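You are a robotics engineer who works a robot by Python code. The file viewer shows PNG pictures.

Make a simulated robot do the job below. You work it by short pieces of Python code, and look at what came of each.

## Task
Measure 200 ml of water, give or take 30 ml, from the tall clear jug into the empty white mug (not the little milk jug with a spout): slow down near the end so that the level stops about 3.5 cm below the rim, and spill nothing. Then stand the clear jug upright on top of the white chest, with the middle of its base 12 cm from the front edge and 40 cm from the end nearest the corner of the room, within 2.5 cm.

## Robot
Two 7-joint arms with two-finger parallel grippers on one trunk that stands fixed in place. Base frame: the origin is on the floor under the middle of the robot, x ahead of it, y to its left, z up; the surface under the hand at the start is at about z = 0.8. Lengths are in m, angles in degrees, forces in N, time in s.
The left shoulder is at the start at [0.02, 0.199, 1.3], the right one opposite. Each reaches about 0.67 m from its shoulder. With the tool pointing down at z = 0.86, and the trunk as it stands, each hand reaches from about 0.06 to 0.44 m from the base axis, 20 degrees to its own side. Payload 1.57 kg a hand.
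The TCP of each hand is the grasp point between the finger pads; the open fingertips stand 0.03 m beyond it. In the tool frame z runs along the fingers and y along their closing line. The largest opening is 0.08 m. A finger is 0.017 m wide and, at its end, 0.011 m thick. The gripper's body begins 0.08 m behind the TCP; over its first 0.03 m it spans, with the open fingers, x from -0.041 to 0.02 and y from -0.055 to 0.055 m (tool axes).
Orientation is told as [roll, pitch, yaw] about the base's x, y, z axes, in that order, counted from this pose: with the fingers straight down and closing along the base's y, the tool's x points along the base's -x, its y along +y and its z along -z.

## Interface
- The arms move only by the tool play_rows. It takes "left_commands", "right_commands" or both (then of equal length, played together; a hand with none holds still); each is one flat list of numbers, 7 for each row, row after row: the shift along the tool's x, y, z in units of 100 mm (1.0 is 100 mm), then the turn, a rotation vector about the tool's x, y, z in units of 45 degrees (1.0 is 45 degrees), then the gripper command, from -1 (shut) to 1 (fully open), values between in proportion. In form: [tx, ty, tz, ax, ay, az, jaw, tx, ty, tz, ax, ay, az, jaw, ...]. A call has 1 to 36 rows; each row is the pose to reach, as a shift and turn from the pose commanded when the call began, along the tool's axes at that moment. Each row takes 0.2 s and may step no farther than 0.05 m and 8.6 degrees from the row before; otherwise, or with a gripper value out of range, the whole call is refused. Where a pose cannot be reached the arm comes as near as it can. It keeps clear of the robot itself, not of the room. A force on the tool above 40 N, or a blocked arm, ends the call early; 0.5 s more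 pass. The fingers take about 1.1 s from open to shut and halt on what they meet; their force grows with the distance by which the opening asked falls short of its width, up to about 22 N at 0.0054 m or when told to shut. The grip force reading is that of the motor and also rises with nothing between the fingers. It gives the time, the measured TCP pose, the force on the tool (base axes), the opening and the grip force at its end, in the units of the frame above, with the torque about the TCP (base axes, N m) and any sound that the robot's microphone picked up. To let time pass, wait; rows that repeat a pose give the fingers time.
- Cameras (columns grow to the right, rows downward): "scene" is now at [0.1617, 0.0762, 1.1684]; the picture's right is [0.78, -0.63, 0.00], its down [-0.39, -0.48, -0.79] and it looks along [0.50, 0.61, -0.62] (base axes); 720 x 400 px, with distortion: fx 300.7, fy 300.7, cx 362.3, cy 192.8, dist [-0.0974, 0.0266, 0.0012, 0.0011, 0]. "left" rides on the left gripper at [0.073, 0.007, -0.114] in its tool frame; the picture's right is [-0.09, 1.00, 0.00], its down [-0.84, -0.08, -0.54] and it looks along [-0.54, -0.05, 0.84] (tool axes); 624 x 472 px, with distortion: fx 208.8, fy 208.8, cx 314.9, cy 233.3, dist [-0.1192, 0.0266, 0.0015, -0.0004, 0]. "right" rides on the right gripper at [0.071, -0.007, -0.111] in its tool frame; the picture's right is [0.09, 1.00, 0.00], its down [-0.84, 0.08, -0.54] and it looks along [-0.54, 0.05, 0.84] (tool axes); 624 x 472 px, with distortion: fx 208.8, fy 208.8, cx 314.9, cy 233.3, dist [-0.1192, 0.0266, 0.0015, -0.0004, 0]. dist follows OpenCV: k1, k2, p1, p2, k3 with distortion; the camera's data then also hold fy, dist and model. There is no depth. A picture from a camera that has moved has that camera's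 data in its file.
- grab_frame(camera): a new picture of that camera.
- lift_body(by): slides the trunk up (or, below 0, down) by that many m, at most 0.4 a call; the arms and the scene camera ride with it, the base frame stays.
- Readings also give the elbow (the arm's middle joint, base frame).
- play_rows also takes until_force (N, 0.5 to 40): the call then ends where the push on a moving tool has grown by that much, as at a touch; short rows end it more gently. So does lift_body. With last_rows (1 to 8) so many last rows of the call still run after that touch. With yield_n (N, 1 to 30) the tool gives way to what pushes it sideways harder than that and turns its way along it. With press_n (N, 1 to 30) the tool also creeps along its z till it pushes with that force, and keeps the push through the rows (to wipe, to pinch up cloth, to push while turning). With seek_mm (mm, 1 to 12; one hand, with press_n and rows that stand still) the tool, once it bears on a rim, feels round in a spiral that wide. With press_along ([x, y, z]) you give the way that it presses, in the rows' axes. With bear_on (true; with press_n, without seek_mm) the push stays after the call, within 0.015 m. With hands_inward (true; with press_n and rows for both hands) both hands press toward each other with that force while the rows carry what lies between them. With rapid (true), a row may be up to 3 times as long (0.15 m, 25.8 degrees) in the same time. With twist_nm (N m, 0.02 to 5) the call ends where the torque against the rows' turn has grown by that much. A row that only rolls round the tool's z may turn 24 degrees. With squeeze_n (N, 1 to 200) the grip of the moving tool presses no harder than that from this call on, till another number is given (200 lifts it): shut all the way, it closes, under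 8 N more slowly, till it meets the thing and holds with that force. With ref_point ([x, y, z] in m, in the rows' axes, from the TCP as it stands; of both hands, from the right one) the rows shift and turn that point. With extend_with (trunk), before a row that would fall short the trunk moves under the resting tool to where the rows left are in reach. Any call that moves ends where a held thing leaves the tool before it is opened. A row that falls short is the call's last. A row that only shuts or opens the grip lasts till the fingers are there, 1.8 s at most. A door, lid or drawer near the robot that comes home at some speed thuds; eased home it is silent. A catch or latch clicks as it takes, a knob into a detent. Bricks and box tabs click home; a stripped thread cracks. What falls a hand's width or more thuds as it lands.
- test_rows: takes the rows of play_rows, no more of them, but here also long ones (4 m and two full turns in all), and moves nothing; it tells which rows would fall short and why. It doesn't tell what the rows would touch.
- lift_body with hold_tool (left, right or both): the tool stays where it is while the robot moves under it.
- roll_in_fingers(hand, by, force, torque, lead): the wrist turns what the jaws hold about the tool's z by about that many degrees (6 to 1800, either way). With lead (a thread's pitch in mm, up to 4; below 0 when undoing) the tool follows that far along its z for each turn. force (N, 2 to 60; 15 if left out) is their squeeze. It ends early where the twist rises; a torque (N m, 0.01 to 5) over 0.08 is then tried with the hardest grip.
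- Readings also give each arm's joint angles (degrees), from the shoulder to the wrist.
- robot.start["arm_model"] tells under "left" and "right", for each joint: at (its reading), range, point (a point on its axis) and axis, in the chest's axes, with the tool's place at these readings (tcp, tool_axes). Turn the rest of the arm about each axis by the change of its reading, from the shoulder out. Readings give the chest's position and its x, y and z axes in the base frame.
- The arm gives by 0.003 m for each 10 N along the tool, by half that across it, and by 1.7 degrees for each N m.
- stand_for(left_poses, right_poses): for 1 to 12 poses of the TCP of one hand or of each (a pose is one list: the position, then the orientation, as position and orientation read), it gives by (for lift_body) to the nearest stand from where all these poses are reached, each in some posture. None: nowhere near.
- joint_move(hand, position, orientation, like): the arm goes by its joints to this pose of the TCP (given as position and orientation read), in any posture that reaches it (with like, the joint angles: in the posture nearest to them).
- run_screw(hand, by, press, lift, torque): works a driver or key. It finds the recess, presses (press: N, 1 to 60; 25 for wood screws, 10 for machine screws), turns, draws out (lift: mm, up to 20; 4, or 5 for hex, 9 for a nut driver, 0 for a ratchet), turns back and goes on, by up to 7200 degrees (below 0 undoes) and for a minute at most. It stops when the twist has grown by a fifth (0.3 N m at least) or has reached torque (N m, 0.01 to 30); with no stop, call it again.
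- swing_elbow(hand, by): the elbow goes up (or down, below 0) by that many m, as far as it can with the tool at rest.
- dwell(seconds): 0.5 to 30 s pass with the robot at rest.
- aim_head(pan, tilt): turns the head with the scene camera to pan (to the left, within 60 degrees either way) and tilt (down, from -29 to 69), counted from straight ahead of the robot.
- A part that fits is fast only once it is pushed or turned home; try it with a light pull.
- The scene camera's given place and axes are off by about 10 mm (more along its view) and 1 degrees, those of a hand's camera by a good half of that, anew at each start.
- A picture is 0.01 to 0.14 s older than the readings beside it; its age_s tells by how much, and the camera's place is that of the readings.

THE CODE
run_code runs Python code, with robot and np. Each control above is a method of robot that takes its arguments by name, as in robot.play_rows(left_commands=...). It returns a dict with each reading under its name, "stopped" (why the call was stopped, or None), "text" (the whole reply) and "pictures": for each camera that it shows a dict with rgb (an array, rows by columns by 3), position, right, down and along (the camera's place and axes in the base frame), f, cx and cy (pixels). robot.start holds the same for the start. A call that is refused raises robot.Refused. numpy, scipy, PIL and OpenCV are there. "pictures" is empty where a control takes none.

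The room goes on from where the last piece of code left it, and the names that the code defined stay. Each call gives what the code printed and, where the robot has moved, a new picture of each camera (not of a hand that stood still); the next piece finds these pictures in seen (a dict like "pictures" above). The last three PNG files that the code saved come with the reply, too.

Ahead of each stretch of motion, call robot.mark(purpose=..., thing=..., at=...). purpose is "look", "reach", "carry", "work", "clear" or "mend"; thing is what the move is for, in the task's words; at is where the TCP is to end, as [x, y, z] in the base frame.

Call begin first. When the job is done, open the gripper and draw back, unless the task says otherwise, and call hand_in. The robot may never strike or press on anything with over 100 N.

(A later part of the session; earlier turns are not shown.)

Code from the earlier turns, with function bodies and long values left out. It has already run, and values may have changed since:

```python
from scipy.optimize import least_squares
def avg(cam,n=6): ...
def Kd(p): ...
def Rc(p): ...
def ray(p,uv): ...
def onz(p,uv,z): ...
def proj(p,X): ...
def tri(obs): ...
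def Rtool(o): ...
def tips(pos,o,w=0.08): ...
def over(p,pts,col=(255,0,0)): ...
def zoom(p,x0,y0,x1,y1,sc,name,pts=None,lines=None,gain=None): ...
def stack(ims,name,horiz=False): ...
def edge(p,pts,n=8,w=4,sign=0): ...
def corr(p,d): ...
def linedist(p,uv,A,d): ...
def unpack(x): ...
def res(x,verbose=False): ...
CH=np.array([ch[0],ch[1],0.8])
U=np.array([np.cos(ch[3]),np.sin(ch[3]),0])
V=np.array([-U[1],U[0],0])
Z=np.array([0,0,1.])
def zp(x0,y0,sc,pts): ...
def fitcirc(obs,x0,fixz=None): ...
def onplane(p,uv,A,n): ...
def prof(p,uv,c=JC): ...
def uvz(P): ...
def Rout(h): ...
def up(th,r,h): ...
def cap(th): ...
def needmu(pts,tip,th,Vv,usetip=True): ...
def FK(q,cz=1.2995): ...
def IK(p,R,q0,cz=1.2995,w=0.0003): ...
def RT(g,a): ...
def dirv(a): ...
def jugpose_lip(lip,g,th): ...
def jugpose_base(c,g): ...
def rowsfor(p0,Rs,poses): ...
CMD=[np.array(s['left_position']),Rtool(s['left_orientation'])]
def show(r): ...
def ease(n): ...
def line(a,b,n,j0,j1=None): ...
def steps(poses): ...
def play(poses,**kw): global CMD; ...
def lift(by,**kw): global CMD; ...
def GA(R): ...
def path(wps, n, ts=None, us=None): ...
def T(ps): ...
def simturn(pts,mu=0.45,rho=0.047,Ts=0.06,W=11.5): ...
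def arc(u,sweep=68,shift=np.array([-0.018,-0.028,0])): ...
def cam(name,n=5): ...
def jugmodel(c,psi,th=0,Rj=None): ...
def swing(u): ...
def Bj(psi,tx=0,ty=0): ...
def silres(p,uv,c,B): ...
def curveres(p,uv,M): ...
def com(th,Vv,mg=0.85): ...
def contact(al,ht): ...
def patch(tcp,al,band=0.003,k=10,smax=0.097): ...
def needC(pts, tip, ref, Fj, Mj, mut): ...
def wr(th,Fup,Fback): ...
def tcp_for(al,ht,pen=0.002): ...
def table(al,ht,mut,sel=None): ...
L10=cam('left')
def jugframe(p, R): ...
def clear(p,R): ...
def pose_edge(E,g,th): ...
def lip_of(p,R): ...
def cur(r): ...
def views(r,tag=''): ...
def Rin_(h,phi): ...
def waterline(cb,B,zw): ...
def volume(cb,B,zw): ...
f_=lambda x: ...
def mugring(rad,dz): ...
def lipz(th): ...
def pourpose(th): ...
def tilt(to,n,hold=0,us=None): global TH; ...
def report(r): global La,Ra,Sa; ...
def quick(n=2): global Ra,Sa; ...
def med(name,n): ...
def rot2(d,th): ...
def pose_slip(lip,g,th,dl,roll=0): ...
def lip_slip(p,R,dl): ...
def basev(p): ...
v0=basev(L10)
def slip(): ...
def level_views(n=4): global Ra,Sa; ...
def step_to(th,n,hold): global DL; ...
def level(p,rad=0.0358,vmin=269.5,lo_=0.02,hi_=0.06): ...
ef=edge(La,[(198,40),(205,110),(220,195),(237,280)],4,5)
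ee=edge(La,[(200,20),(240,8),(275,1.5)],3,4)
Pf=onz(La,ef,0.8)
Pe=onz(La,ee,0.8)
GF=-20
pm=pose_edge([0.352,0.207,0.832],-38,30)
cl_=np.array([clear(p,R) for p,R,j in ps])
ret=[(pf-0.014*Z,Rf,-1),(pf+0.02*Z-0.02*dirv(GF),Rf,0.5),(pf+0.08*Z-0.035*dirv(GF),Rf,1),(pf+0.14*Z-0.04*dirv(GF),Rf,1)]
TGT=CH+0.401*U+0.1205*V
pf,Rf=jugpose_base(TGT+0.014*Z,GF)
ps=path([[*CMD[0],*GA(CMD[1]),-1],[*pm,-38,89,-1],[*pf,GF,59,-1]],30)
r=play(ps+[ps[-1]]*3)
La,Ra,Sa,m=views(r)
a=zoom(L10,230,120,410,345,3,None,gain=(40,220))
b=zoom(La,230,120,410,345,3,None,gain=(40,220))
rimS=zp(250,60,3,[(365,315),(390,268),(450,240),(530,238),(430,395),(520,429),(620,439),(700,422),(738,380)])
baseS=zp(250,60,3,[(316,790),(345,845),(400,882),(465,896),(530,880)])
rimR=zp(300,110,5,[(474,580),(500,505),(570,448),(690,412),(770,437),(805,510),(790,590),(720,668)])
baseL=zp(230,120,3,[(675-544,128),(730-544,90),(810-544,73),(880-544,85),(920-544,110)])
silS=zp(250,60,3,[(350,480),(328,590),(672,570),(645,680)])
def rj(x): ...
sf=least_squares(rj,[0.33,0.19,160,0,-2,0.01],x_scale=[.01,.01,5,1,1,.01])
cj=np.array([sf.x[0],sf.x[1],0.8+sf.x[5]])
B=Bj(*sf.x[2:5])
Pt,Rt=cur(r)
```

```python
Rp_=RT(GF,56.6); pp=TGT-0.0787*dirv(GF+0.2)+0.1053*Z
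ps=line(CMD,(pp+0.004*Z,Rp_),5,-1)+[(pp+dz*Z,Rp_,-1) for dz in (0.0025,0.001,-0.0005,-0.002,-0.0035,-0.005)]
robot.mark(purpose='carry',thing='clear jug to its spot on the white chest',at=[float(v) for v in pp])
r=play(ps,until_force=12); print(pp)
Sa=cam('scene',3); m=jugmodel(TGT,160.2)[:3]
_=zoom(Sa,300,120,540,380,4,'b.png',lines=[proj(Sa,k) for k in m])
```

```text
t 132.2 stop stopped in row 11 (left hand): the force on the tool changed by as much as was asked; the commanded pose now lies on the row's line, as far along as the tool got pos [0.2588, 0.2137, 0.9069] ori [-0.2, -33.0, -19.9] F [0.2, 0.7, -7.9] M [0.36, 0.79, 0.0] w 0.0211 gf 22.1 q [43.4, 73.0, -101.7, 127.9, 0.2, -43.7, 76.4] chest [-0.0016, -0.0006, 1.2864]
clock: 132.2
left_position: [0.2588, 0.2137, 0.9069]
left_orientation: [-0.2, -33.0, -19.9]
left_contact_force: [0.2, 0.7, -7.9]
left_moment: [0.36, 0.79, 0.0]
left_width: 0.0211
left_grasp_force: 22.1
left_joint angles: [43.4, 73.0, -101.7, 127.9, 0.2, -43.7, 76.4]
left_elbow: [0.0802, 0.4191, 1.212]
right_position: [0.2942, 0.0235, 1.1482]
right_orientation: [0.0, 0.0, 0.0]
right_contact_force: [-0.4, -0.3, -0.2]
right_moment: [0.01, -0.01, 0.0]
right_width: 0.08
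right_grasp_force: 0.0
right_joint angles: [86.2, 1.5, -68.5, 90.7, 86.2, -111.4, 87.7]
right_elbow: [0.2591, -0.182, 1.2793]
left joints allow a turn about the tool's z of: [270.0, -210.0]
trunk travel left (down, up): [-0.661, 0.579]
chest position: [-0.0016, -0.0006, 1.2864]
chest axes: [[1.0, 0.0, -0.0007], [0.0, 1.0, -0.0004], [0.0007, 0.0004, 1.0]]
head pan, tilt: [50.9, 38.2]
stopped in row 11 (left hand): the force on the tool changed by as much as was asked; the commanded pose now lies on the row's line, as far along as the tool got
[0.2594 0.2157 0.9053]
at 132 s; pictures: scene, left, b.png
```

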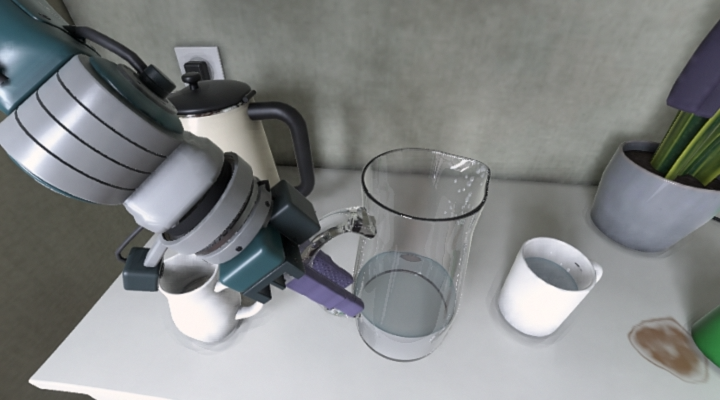

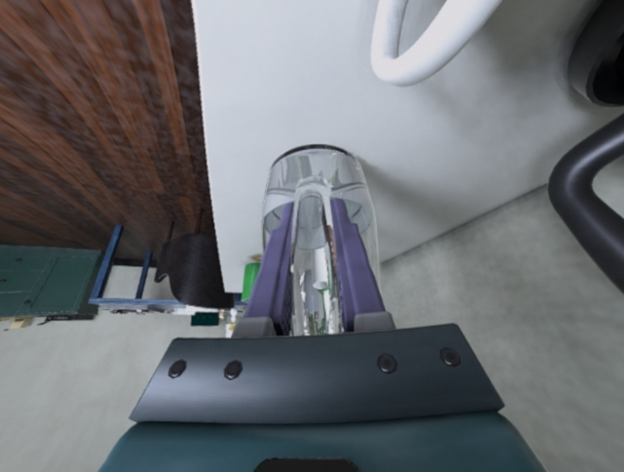

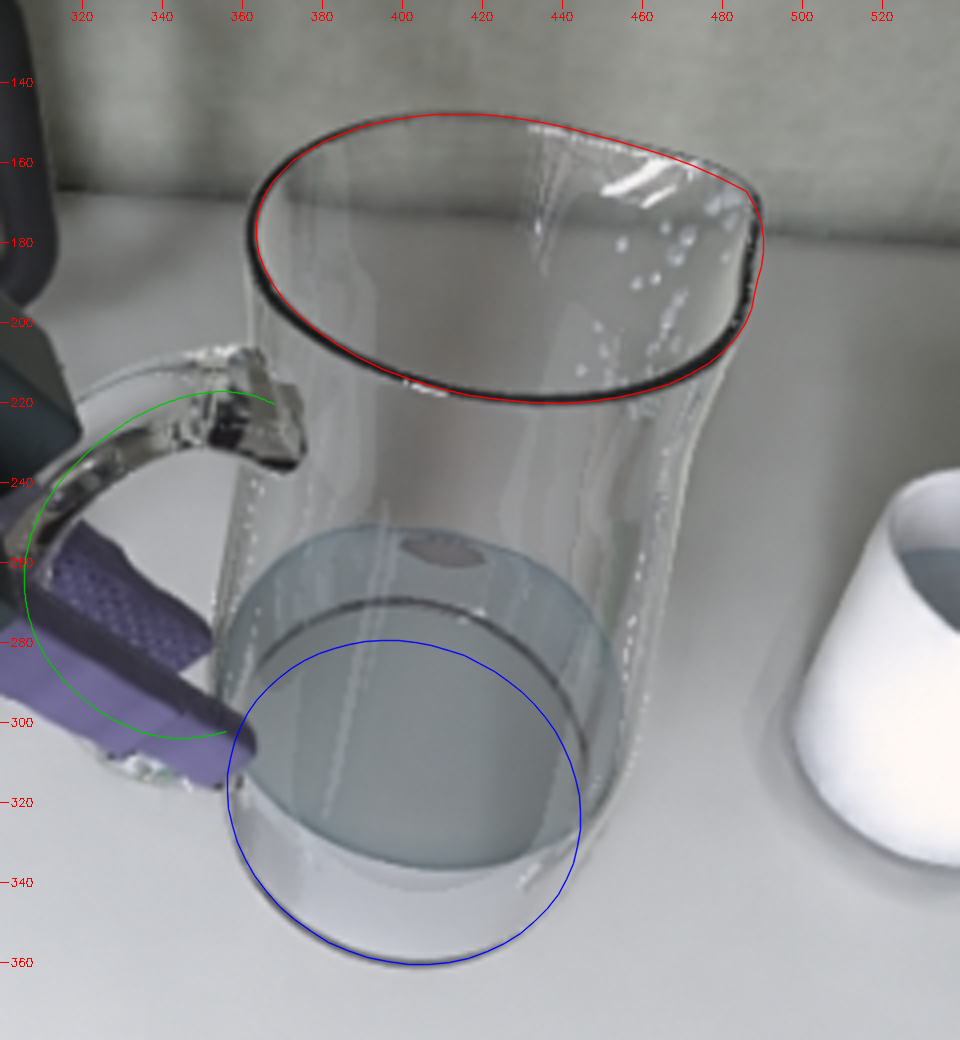

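```python
pb=CMD[0]+0.028*Z-0.022*dirv(GF)
ps=[(CMD[0],CMD[1],-0.15)]+line(CMD,(pb,CMD[1]),6,-0.15,1)
tt=T(ps); print(tt); assert 'every row' in tt
robot.mark(purpose='clear',thing='clear jug',at=[float(v) for v in pb+0.15*Z])
r=play(ps)
if r['stopped'] is None and r['left_width']>0.05 and np.linalg.norm(r['left_contact_force'])<3.5:
    r=lift(0.15)
Sa=cam('scene',6); Ra=cam('right',6); La=cam('left',4); m=jugmodel(TGT,160.2)[:3]
_=zoom(Sa,300,180,600,400,4,'b.png',lines=[proj(Sa,k) for k in m])
_=zoom(Ra,290,130,450,280,6,'a.png',lines=[proj(Ra,k) for k in m])
```

```text
every row is in reach
t 136.1 stop None pos [0.2387, 0.2236, 0.9329] ori [0.0, -33.0, -20.1] F [0.0, -0.8, 0.0] M [-0.03, 0.0, -0.01] w 0.0796 gf 0.0 q [42.7, 80.6, -101.5, 136.7, -0.7, -45.1, 75.3] chest [0.0005, -0.0005, 1.2863]
t 138.6 stop None pos [0.2383, 0.2236, 1.0816] ori [0.0, -33.0, -20.1] F [0.4, -0.7, 0.2] M [0.03, 0.02, -0.02] w 0.0796 gf 0.2 q [43.0, 80.6, -101.8, 136.7, -0.6, -45.1, 75.2] chest [-0.0004, -0.0012, 1.4349]
at 139 s; pictures: scene, right, left, b.png, a.png
```

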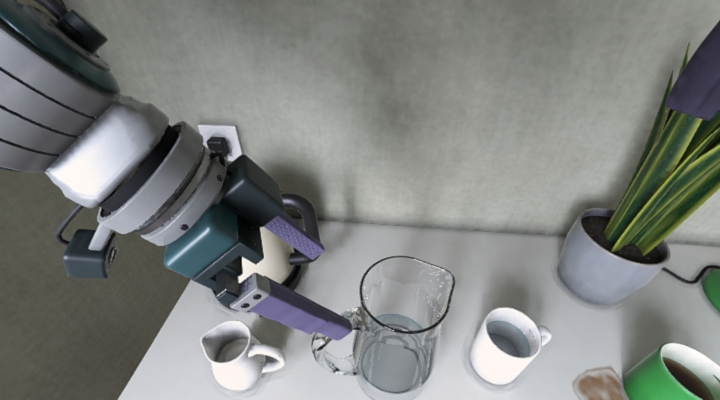

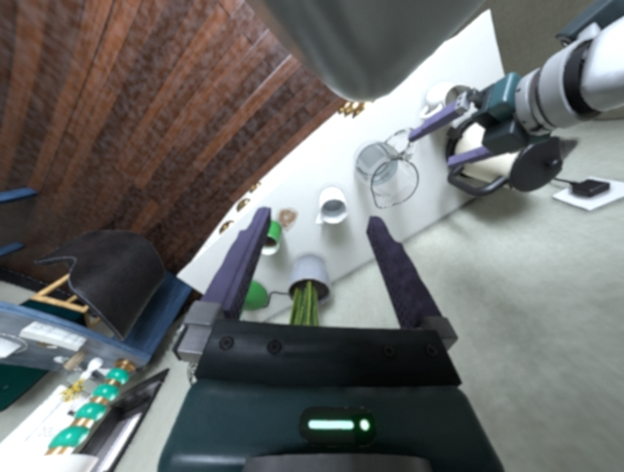

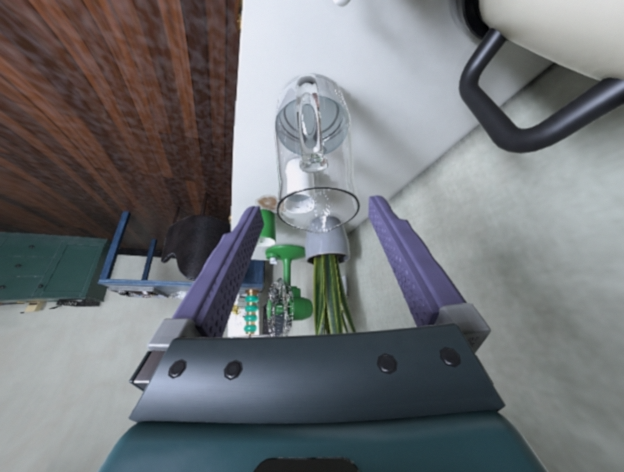

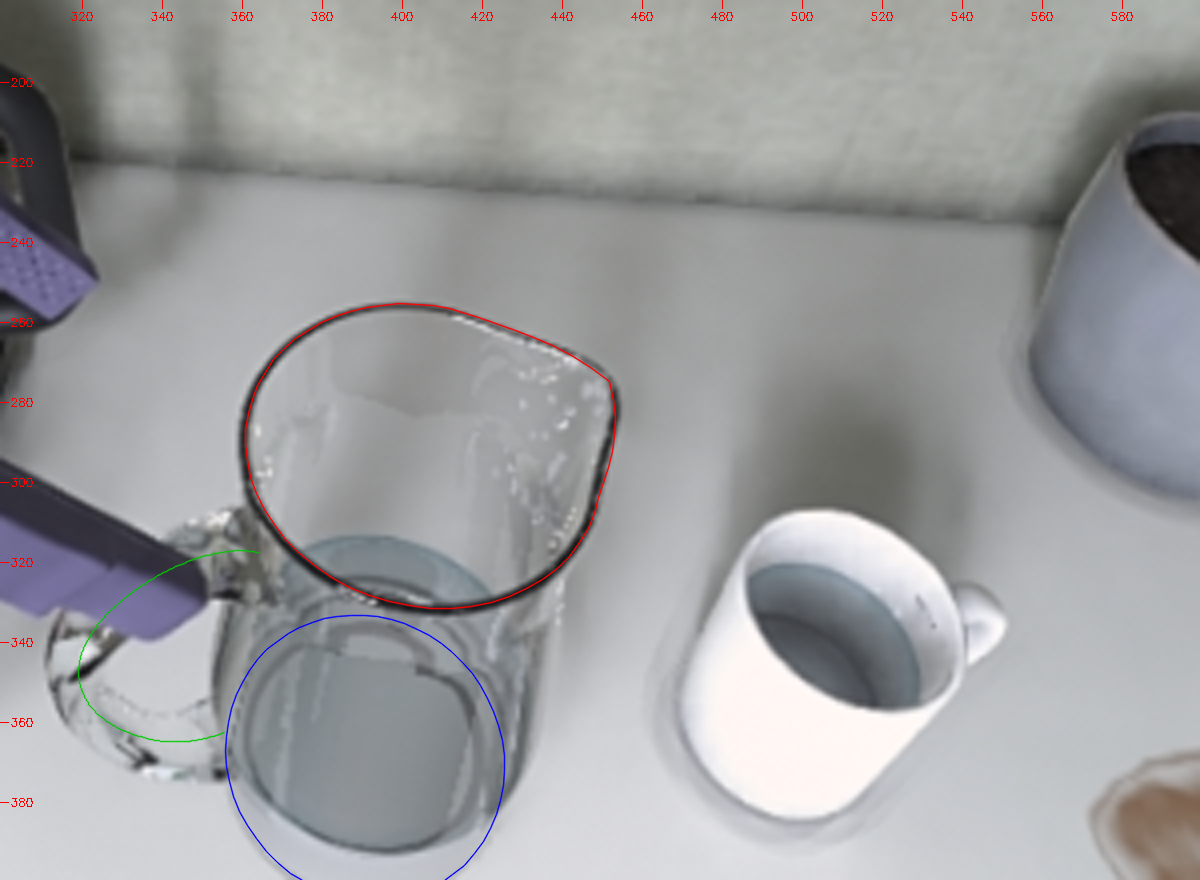

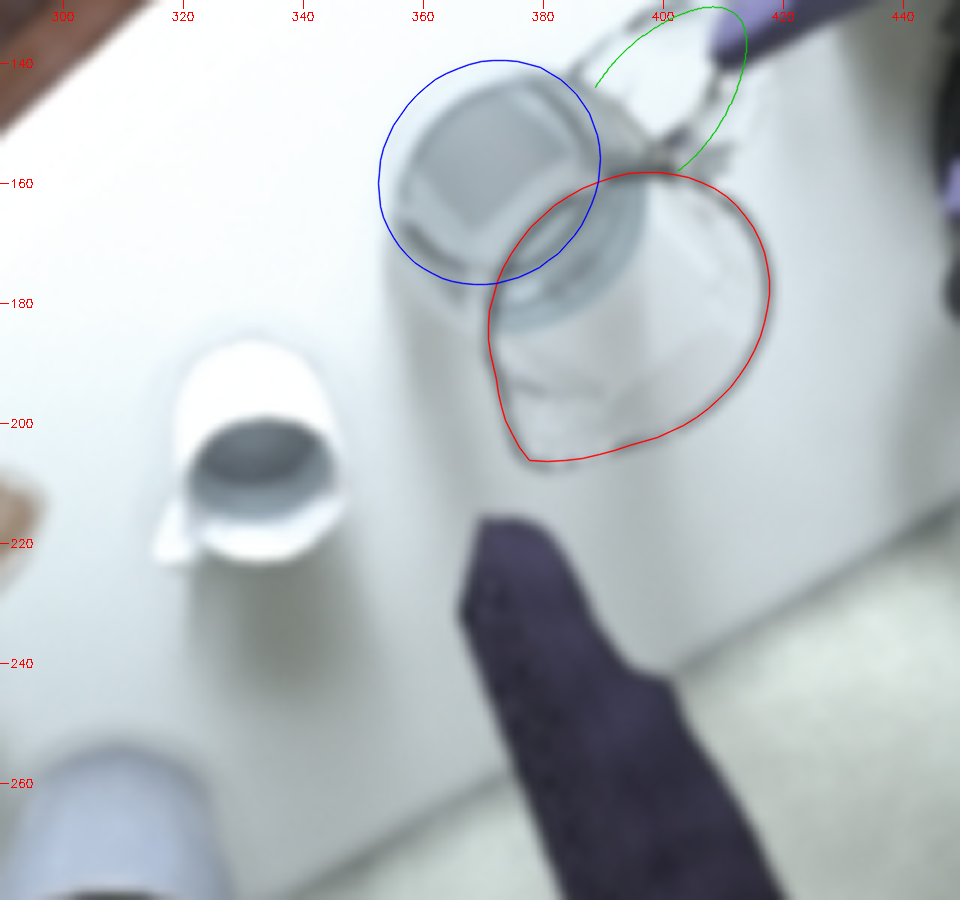

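```python
rimS=zp(300,180,4,[(243,440),(270,365),(330,320),(410,305),(270,530),(350,592),(450,610),(540,582),(590,520)])
rimR=zp(290,130,6,[(490,330),(520,245),(590,185),(660,172),(735,205),(769,285),(745,375),(670,433)])
x,rs=fitcirc([(Sa,rimS),(Ra,rimR)],[0.333,0.189,1.01,0.049]); print('jug rim',x,'from end, from front',uvz([x[0],x[1],0.8])[:2],rs)
wl=zp(300,180,4,[(752,576),(790,563),(840,570),(885,598),(912,640),(921,685)])
print('level depth',least_squares(lambda d:curveres(Sa,wl,mugring(0.0358,d[0])),[0.033],x_scale=0.002).x)
_=zoom(Sa,440,280,580,400,7,'a.png',lines=[proj(Sa,mugring(0.0389,0)),proj(Sa,mugring(0.0358,0.035))])
```

```text
jug rim [0.3354 0.1916 1.0038 0.0501] from end, from front [0.4006 0.1237] [-0.3 -0.6 -0.4  0.3  0.6  0.3  0.   0.4  0.3 -0.6 -0.8  0.2  0.2 -0.2
 -0.4  1.2 -0.3]
level depth [0.0314]
at 139 s; pictures: a.png
```

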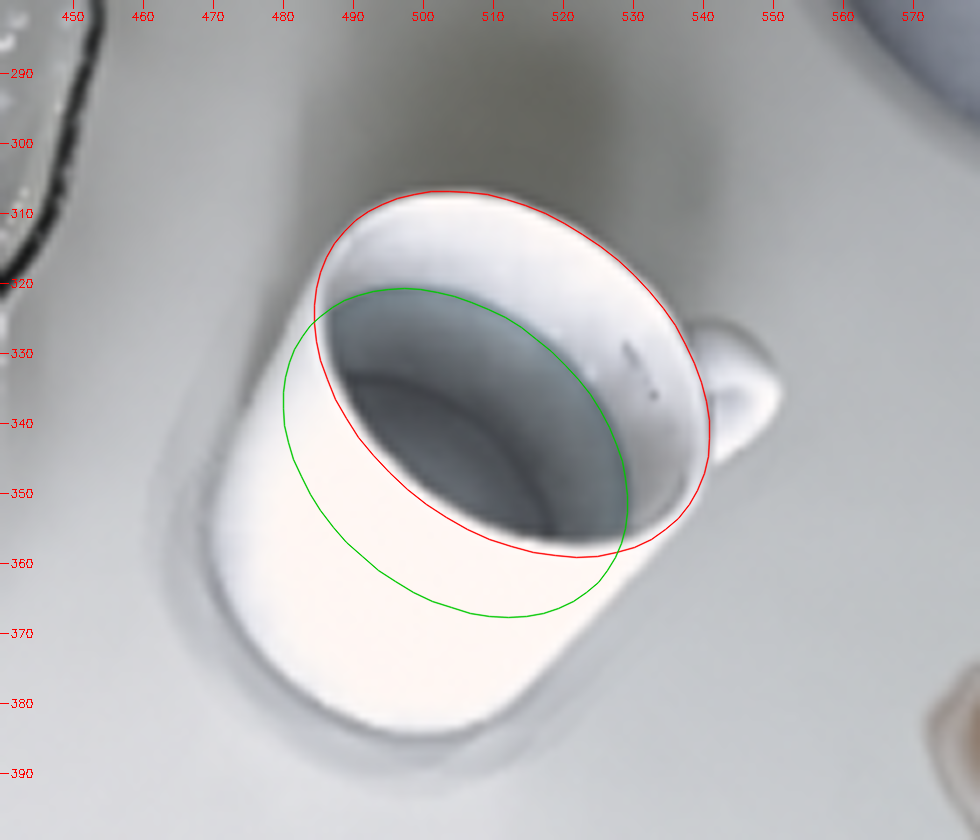

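Request:
hand_in()

```text
Handed in.
```

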